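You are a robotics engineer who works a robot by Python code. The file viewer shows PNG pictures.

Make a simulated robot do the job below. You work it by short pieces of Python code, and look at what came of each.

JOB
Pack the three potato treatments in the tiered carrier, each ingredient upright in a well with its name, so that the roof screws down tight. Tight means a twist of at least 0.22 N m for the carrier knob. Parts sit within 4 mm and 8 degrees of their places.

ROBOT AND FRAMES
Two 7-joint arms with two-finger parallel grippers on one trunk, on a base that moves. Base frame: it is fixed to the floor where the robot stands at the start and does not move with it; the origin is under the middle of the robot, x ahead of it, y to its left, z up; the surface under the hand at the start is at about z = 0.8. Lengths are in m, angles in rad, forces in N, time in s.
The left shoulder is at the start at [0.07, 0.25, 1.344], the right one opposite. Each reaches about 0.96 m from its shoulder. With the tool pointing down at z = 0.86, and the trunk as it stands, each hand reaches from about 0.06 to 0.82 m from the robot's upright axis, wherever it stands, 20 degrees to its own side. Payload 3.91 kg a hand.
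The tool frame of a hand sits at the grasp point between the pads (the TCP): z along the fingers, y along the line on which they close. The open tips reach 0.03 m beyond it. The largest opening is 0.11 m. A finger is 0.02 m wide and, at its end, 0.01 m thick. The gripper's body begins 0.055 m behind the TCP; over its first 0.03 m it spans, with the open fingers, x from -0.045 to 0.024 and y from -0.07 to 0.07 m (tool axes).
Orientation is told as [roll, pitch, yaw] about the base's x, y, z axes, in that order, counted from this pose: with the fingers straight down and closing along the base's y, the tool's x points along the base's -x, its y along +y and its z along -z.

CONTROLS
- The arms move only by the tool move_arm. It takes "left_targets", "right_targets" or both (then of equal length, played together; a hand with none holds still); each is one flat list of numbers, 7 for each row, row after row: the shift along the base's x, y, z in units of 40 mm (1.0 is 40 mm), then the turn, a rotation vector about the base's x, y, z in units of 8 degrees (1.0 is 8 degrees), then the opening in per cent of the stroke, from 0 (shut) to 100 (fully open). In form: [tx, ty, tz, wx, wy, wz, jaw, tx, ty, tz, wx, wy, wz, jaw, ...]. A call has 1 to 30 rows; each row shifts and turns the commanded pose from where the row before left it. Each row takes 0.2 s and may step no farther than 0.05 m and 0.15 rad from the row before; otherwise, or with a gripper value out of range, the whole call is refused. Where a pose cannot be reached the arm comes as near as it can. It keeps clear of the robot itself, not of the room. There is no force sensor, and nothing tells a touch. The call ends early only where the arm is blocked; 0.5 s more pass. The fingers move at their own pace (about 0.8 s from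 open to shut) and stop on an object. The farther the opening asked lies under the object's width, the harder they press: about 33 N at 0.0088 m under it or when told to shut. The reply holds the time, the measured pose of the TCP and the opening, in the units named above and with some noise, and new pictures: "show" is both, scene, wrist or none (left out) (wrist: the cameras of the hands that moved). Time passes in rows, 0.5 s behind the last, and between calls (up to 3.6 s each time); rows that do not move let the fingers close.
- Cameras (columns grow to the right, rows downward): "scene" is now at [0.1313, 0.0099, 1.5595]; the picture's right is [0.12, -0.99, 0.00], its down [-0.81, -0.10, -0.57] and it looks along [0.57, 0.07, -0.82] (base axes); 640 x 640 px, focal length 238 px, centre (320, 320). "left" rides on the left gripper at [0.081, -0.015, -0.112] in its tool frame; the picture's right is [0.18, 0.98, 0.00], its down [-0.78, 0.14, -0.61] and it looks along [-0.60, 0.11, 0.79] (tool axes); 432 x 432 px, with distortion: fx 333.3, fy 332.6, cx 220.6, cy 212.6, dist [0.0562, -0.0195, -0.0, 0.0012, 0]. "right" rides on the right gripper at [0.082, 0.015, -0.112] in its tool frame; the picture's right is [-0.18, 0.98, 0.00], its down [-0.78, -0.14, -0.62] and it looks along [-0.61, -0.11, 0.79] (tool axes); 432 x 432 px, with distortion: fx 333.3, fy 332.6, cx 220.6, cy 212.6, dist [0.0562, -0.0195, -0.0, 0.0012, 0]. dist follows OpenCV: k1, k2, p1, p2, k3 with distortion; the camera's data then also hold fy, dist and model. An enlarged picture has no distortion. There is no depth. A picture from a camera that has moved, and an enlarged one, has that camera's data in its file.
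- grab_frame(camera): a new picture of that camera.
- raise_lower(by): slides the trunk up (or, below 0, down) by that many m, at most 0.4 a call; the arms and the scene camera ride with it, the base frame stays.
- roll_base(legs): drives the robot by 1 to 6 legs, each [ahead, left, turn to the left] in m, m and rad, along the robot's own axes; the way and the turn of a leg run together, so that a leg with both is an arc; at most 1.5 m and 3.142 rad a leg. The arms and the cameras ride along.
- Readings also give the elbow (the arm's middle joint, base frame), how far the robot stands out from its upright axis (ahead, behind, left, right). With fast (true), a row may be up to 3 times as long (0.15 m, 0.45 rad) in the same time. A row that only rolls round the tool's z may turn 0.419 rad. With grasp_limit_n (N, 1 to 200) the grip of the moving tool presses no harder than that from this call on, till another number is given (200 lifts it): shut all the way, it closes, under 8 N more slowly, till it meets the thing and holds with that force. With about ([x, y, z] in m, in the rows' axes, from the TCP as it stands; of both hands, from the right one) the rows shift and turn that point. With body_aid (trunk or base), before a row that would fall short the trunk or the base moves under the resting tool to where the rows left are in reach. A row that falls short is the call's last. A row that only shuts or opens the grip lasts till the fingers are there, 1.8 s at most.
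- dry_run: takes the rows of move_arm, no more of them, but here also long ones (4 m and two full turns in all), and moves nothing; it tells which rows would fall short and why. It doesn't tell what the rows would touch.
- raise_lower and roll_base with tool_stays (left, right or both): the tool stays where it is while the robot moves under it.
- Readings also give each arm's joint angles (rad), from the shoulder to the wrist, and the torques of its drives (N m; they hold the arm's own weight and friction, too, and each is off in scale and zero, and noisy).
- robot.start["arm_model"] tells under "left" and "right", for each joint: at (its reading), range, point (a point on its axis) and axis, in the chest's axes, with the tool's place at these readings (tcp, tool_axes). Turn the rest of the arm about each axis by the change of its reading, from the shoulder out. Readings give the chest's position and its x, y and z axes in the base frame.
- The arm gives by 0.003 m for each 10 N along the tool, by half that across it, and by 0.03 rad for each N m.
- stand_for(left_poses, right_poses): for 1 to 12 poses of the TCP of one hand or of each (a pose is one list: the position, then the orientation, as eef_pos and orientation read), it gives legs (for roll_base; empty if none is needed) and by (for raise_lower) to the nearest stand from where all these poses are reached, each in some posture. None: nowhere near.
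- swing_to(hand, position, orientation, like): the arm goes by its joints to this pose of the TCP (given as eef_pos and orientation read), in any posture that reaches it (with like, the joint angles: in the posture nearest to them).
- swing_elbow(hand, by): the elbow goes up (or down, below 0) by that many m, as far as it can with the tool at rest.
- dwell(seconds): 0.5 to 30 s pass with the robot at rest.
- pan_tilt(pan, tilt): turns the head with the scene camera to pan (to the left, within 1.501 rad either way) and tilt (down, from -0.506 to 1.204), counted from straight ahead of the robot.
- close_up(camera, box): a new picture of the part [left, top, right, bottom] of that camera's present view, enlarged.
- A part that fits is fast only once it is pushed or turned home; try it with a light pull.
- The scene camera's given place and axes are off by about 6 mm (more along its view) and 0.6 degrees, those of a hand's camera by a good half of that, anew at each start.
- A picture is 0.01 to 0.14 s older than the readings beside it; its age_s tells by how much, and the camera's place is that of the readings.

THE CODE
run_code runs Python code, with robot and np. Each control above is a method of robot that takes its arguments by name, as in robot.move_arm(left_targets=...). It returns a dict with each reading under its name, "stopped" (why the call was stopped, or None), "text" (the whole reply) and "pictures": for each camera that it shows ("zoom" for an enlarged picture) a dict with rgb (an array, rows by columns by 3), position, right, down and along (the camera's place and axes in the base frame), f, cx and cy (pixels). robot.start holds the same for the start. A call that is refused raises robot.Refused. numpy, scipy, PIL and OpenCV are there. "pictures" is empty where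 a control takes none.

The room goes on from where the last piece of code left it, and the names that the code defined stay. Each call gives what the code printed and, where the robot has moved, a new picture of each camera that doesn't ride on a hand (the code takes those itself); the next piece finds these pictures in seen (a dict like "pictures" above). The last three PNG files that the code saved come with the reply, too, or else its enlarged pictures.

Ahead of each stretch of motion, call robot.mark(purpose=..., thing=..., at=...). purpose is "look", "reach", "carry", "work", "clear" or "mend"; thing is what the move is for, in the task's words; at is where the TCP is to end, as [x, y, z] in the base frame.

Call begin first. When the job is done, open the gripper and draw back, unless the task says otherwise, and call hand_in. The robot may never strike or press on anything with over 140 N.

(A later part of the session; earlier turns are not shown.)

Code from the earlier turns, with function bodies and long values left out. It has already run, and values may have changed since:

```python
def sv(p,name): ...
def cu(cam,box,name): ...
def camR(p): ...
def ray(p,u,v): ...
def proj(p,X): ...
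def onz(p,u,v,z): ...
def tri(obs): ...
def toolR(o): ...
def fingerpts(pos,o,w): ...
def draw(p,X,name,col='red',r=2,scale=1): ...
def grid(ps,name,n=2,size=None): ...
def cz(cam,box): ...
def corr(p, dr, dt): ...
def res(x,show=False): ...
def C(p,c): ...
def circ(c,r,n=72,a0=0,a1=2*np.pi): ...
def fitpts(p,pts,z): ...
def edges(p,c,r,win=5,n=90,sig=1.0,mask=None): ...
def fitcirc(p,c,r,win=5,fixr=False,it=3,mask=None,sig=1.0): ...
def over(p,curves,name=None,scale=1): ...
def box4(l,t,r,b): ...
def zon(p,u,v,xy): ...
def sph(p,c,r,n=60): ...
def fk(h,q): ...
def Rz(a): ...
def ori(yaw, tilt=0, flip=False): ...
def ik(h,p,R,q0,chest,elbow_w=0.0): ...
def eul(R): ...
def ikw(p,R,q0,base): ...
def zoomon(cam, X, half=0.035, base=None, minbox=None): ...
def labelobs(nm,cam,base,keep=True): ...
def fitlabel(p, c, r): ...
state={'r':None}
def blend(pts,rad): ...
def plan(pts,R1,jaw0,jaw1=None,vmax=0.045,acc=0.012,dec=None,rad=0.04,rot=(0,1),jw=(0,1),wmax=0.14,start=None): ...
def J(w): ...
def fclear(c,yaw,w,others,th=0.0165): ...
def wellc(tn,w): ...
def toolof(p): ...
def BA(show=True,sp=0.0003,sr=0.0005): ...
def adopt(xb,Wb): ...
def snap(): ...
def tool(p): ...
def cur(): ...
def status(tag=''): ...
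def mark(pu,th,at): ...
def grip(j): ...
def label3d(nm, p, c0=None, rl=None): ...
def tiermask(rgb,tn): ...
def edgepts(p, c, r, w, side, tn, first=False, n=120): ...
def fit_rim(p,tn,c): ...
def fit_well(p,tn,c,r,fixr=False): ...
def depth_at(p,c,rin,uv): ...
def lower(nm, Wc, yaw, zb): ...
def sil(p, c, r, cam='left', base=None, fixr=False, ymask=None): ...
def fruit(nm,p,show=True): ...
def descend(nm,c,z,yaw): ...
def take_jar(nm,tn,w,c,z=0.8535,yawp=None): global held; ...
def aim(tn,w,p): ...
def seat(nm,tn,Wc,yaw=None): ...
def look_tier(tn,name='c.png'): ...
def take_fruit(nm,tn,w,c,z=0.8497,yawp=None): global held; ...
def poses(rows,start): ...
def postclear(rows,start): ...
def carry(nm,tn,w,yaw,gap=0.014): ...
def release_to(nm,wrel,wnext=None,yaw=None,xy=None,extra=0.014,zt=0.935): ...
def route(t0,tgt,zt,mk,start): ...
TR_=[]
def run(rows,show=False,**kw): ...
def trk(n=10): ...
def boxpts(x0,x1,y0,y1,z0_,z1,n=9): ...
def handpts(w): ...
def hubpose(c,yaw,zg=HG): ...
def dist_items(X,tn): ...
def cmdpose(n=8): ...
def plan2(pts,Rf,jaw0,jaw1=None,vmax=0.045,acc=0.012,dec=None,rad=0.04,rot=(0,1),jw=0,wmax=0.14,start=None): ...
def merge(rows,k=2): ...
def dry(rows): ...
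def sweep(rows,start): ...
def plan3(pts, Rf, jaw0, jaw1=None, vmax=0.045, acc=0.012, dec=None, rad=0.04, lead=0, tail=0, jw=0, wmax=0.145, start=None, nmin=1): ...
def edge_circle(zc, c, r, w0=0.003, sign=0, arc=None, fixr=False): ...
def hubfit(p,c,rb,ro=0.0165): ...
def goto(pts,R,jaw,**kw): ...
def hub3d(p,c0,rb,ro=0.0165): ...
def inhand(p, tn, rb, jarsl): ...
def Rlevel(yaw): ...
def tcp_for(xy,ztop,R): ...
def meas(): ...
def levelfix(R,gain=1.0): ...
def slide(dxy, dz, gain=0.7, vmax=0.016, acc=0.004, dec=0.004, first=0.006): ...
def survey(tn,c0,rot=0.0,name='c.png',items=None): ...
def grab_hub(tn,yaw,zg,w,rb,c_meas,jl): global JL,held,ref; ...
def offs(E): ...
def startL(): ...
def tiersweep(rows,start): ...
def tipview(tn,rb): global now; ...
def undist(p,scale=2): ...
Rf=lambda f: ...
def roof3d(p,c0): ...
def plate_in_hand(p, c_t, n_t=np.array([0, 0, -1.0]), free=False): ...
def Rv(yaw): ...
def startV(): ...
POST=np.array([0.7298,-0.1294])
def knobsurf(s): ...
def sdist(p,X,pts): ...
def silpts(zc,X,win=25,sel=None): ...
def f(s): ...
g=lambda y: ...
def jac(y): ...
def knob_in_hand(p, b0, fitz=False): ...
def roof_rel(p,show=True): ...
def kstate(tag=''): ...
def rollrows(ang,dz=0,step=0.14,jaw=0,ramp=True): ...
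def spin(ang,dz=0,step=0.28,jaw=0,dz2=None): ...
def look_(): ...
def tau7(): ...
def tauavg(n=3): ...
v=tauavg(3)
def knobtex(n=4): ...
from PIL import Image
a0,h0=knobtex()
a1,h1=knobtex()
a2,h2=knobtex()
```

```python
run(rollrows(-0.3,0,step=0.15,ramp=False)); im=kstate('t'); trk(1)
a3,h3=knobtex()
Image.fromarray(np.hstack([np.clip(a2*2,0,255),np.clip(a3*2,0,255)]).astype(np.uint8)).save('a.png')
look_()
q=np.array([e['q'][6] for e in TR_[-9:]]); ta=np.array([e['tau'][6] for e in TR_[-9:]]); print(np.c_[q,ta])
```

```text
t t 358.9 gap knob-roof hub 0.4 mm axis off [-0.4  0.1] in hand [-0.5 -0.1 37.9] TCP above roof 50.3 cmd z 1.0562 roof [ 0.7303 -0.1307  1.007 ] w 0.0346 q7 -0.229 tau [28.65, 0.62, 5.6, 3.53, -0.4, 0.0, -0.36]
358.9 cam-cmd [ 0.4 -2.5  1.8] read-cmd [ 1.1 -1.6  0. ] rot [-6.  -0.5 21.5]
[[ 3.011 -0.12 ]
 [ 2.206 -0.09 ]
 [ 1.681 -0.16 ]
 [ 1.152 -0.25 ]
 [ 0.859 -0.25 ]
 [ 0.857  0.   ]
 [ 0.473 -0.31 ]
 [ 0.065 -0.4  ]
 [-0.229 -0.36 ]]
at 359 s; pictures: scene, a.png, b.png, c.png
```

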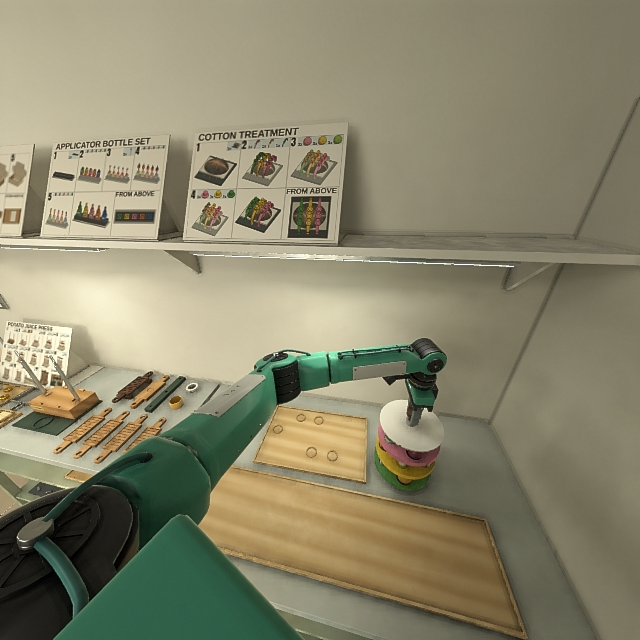

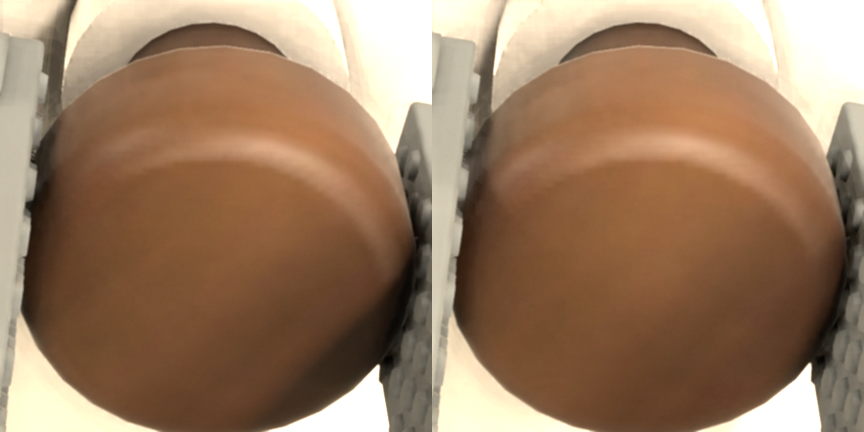

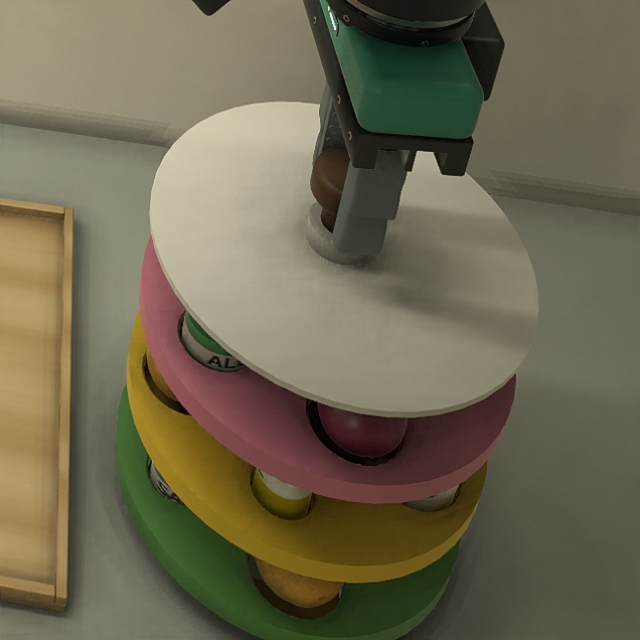

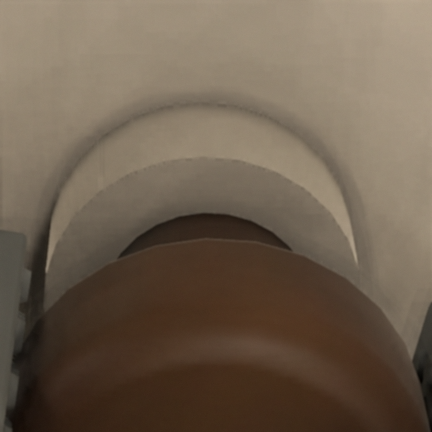

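```python
t0,R0_=startV(); print(t0)
end=np.array([0.57,0.02,1.125])
rows=plan3([t0+[0,0,0.062],end],lambda f:R0_,J(0.065),100,vmax=0.04,acc=0.01,dec=0.01,rad=0.015,start=(t0,R0_))
print(len(rows)); print((t0+np.cumsum(rows[:,:3],0)*0.04).round(3), rows[:,6].round(0), np.abs(rows[:,3:6]).sum())
print(dry(rows))
```

```text
[ 0.7312 -0.1292  1.0562]
11
[[ 0.731 -0.129  1.063]
 [ 0.731 -0.129  1.079]
 [ 0.731 -0.129  1.104]
 [ 0.712 -0.112  1.119]
 [ 0.685 -0.086  1.12 ]
 [ 0.658 -0.061  1.121]
 [ 0.63  -0.036  1.122]
 [ 0.605 -0.012  1.124]
 [ 0.586  0.005  1.124]
 [ 0.575  0.016  1.125]
 [ 0.57   0.02   1.125]] [100. 100. 100. 100. 100. 100. 100. 100. 100. 100. 100.] 0.0
every row is in reach
at 359 s; pictures: scene
```

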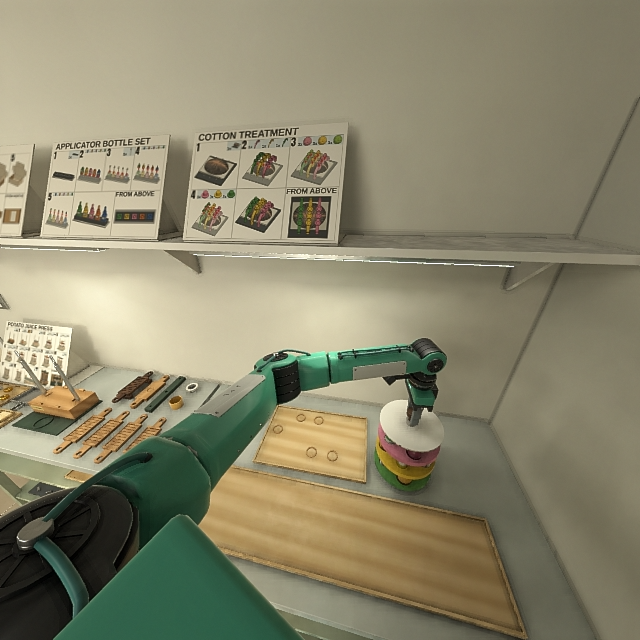

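```python
mark('clear','carrier knob',list(end))
run(np.vstack([grip(J(0.06)),rows])); status(); print(state['r']['text'])
S_=robot.grab_frame(camera='scene')['pictures']['scene']; z2_=zoomon('scene',np.r_[POST,0.95],0.15,S_)
sv(z2_,'b.png'); sv(zoomon('scene',np.r_[POST,0.92],0.2,S_),'a.png'); sv(state['p'],'c.png')
```

```text
t 362.0 cam-pos [0.5721 0.0208 1.1279] read [0.5719, 0.0214, 1.1246] ori [ 0.004  0.002 -1.437] w 0.11 q [1.199, 0.773, -1.211, 2.082, 1.379, -1.78, 0.101]
time: 362.0
left_eef_pos: [0.5719, 0.0214, 1.1246]
left_orientation: [0.004, 0.002, -1.438]
left_gripper_width: 0.11
left_joint angles: [1.199, 0.773, -1.211, 2.082, 1.379, -1.78, 0.101]
left_joint torques: [19.8, 1.02, 5.61, 2.62, 0.14, -0.18, -0.09]
left_elbow: [0.5389, 0.3827, 1.2457]
right_eef_pos: [0.2578, -0.3551, 0.9285]
right_orientation: [-0.001, -0.088, -0.298]
right_gripper_width: 0.1099
right_joint angles: [-0.372, 0.211, -0.028, 2.423, 0.187, -1.943, 0.188]
right_joint torques: [0.46, 3.83, 1.16, 7.41, -0.06, -0.07, 0.05]
right_elbow: [-0.0966, -0.3085, 0.9726]
left joints allow a turn about the tool's z of: [3.142, -2.967]
trunk travel left (down, up): [-0.779, 0.161]
robot x, y, heading: [0.0462, -0.0085, -0.3]
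stands out: [0.559, 0.29, 0.595, 0.395]
chest position: [0.0542, -0.0092, 1.3447]
chest axes: [[0.956, -0.2934, -0.0023], [0.2934, 0.956, -0.0003], [0.0023, -0.0003, 1.0]]
head pan, tilt: [0.548, 0.45]
at 362 s; pictures: scene, b.png, a.png, c.png
```

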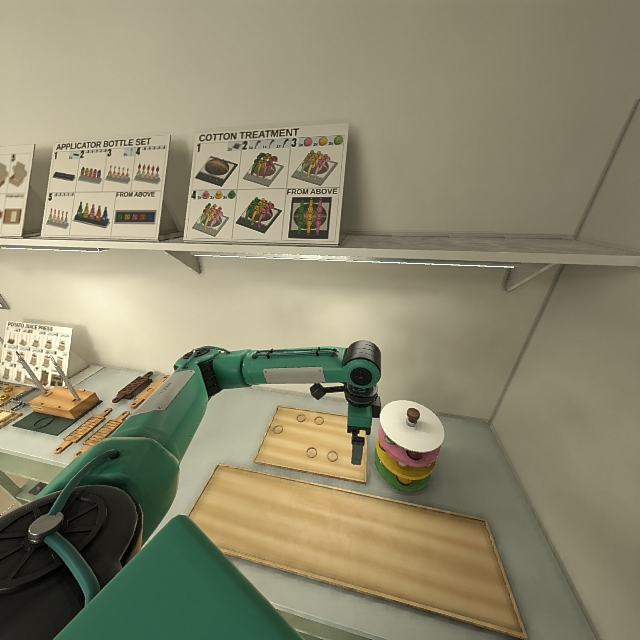

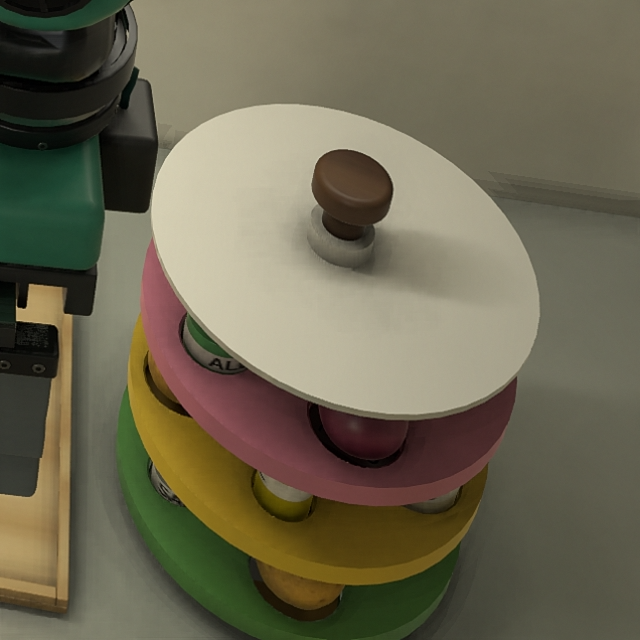

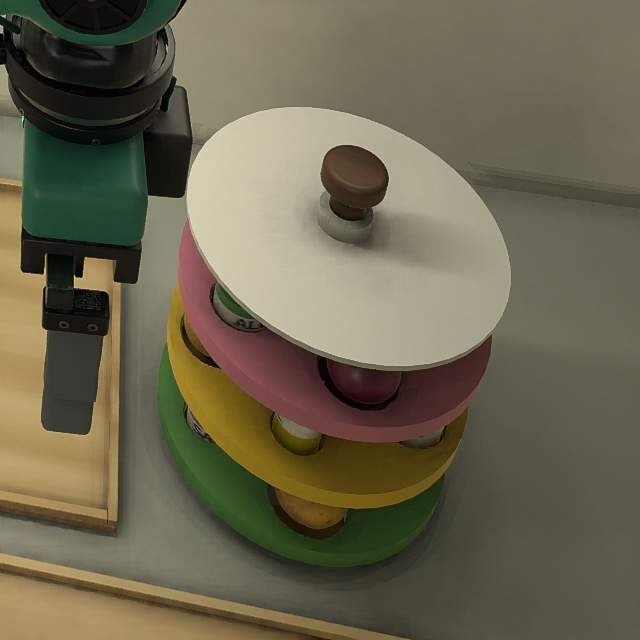

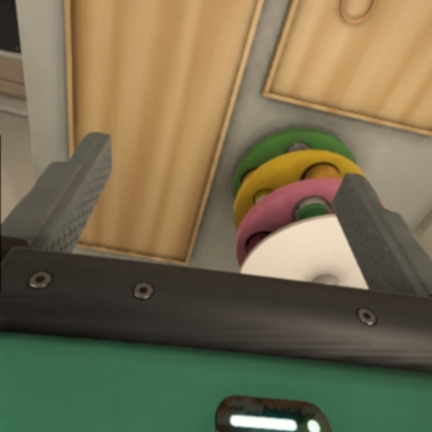

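Request:
hand_in()

```text
Handed in.
```

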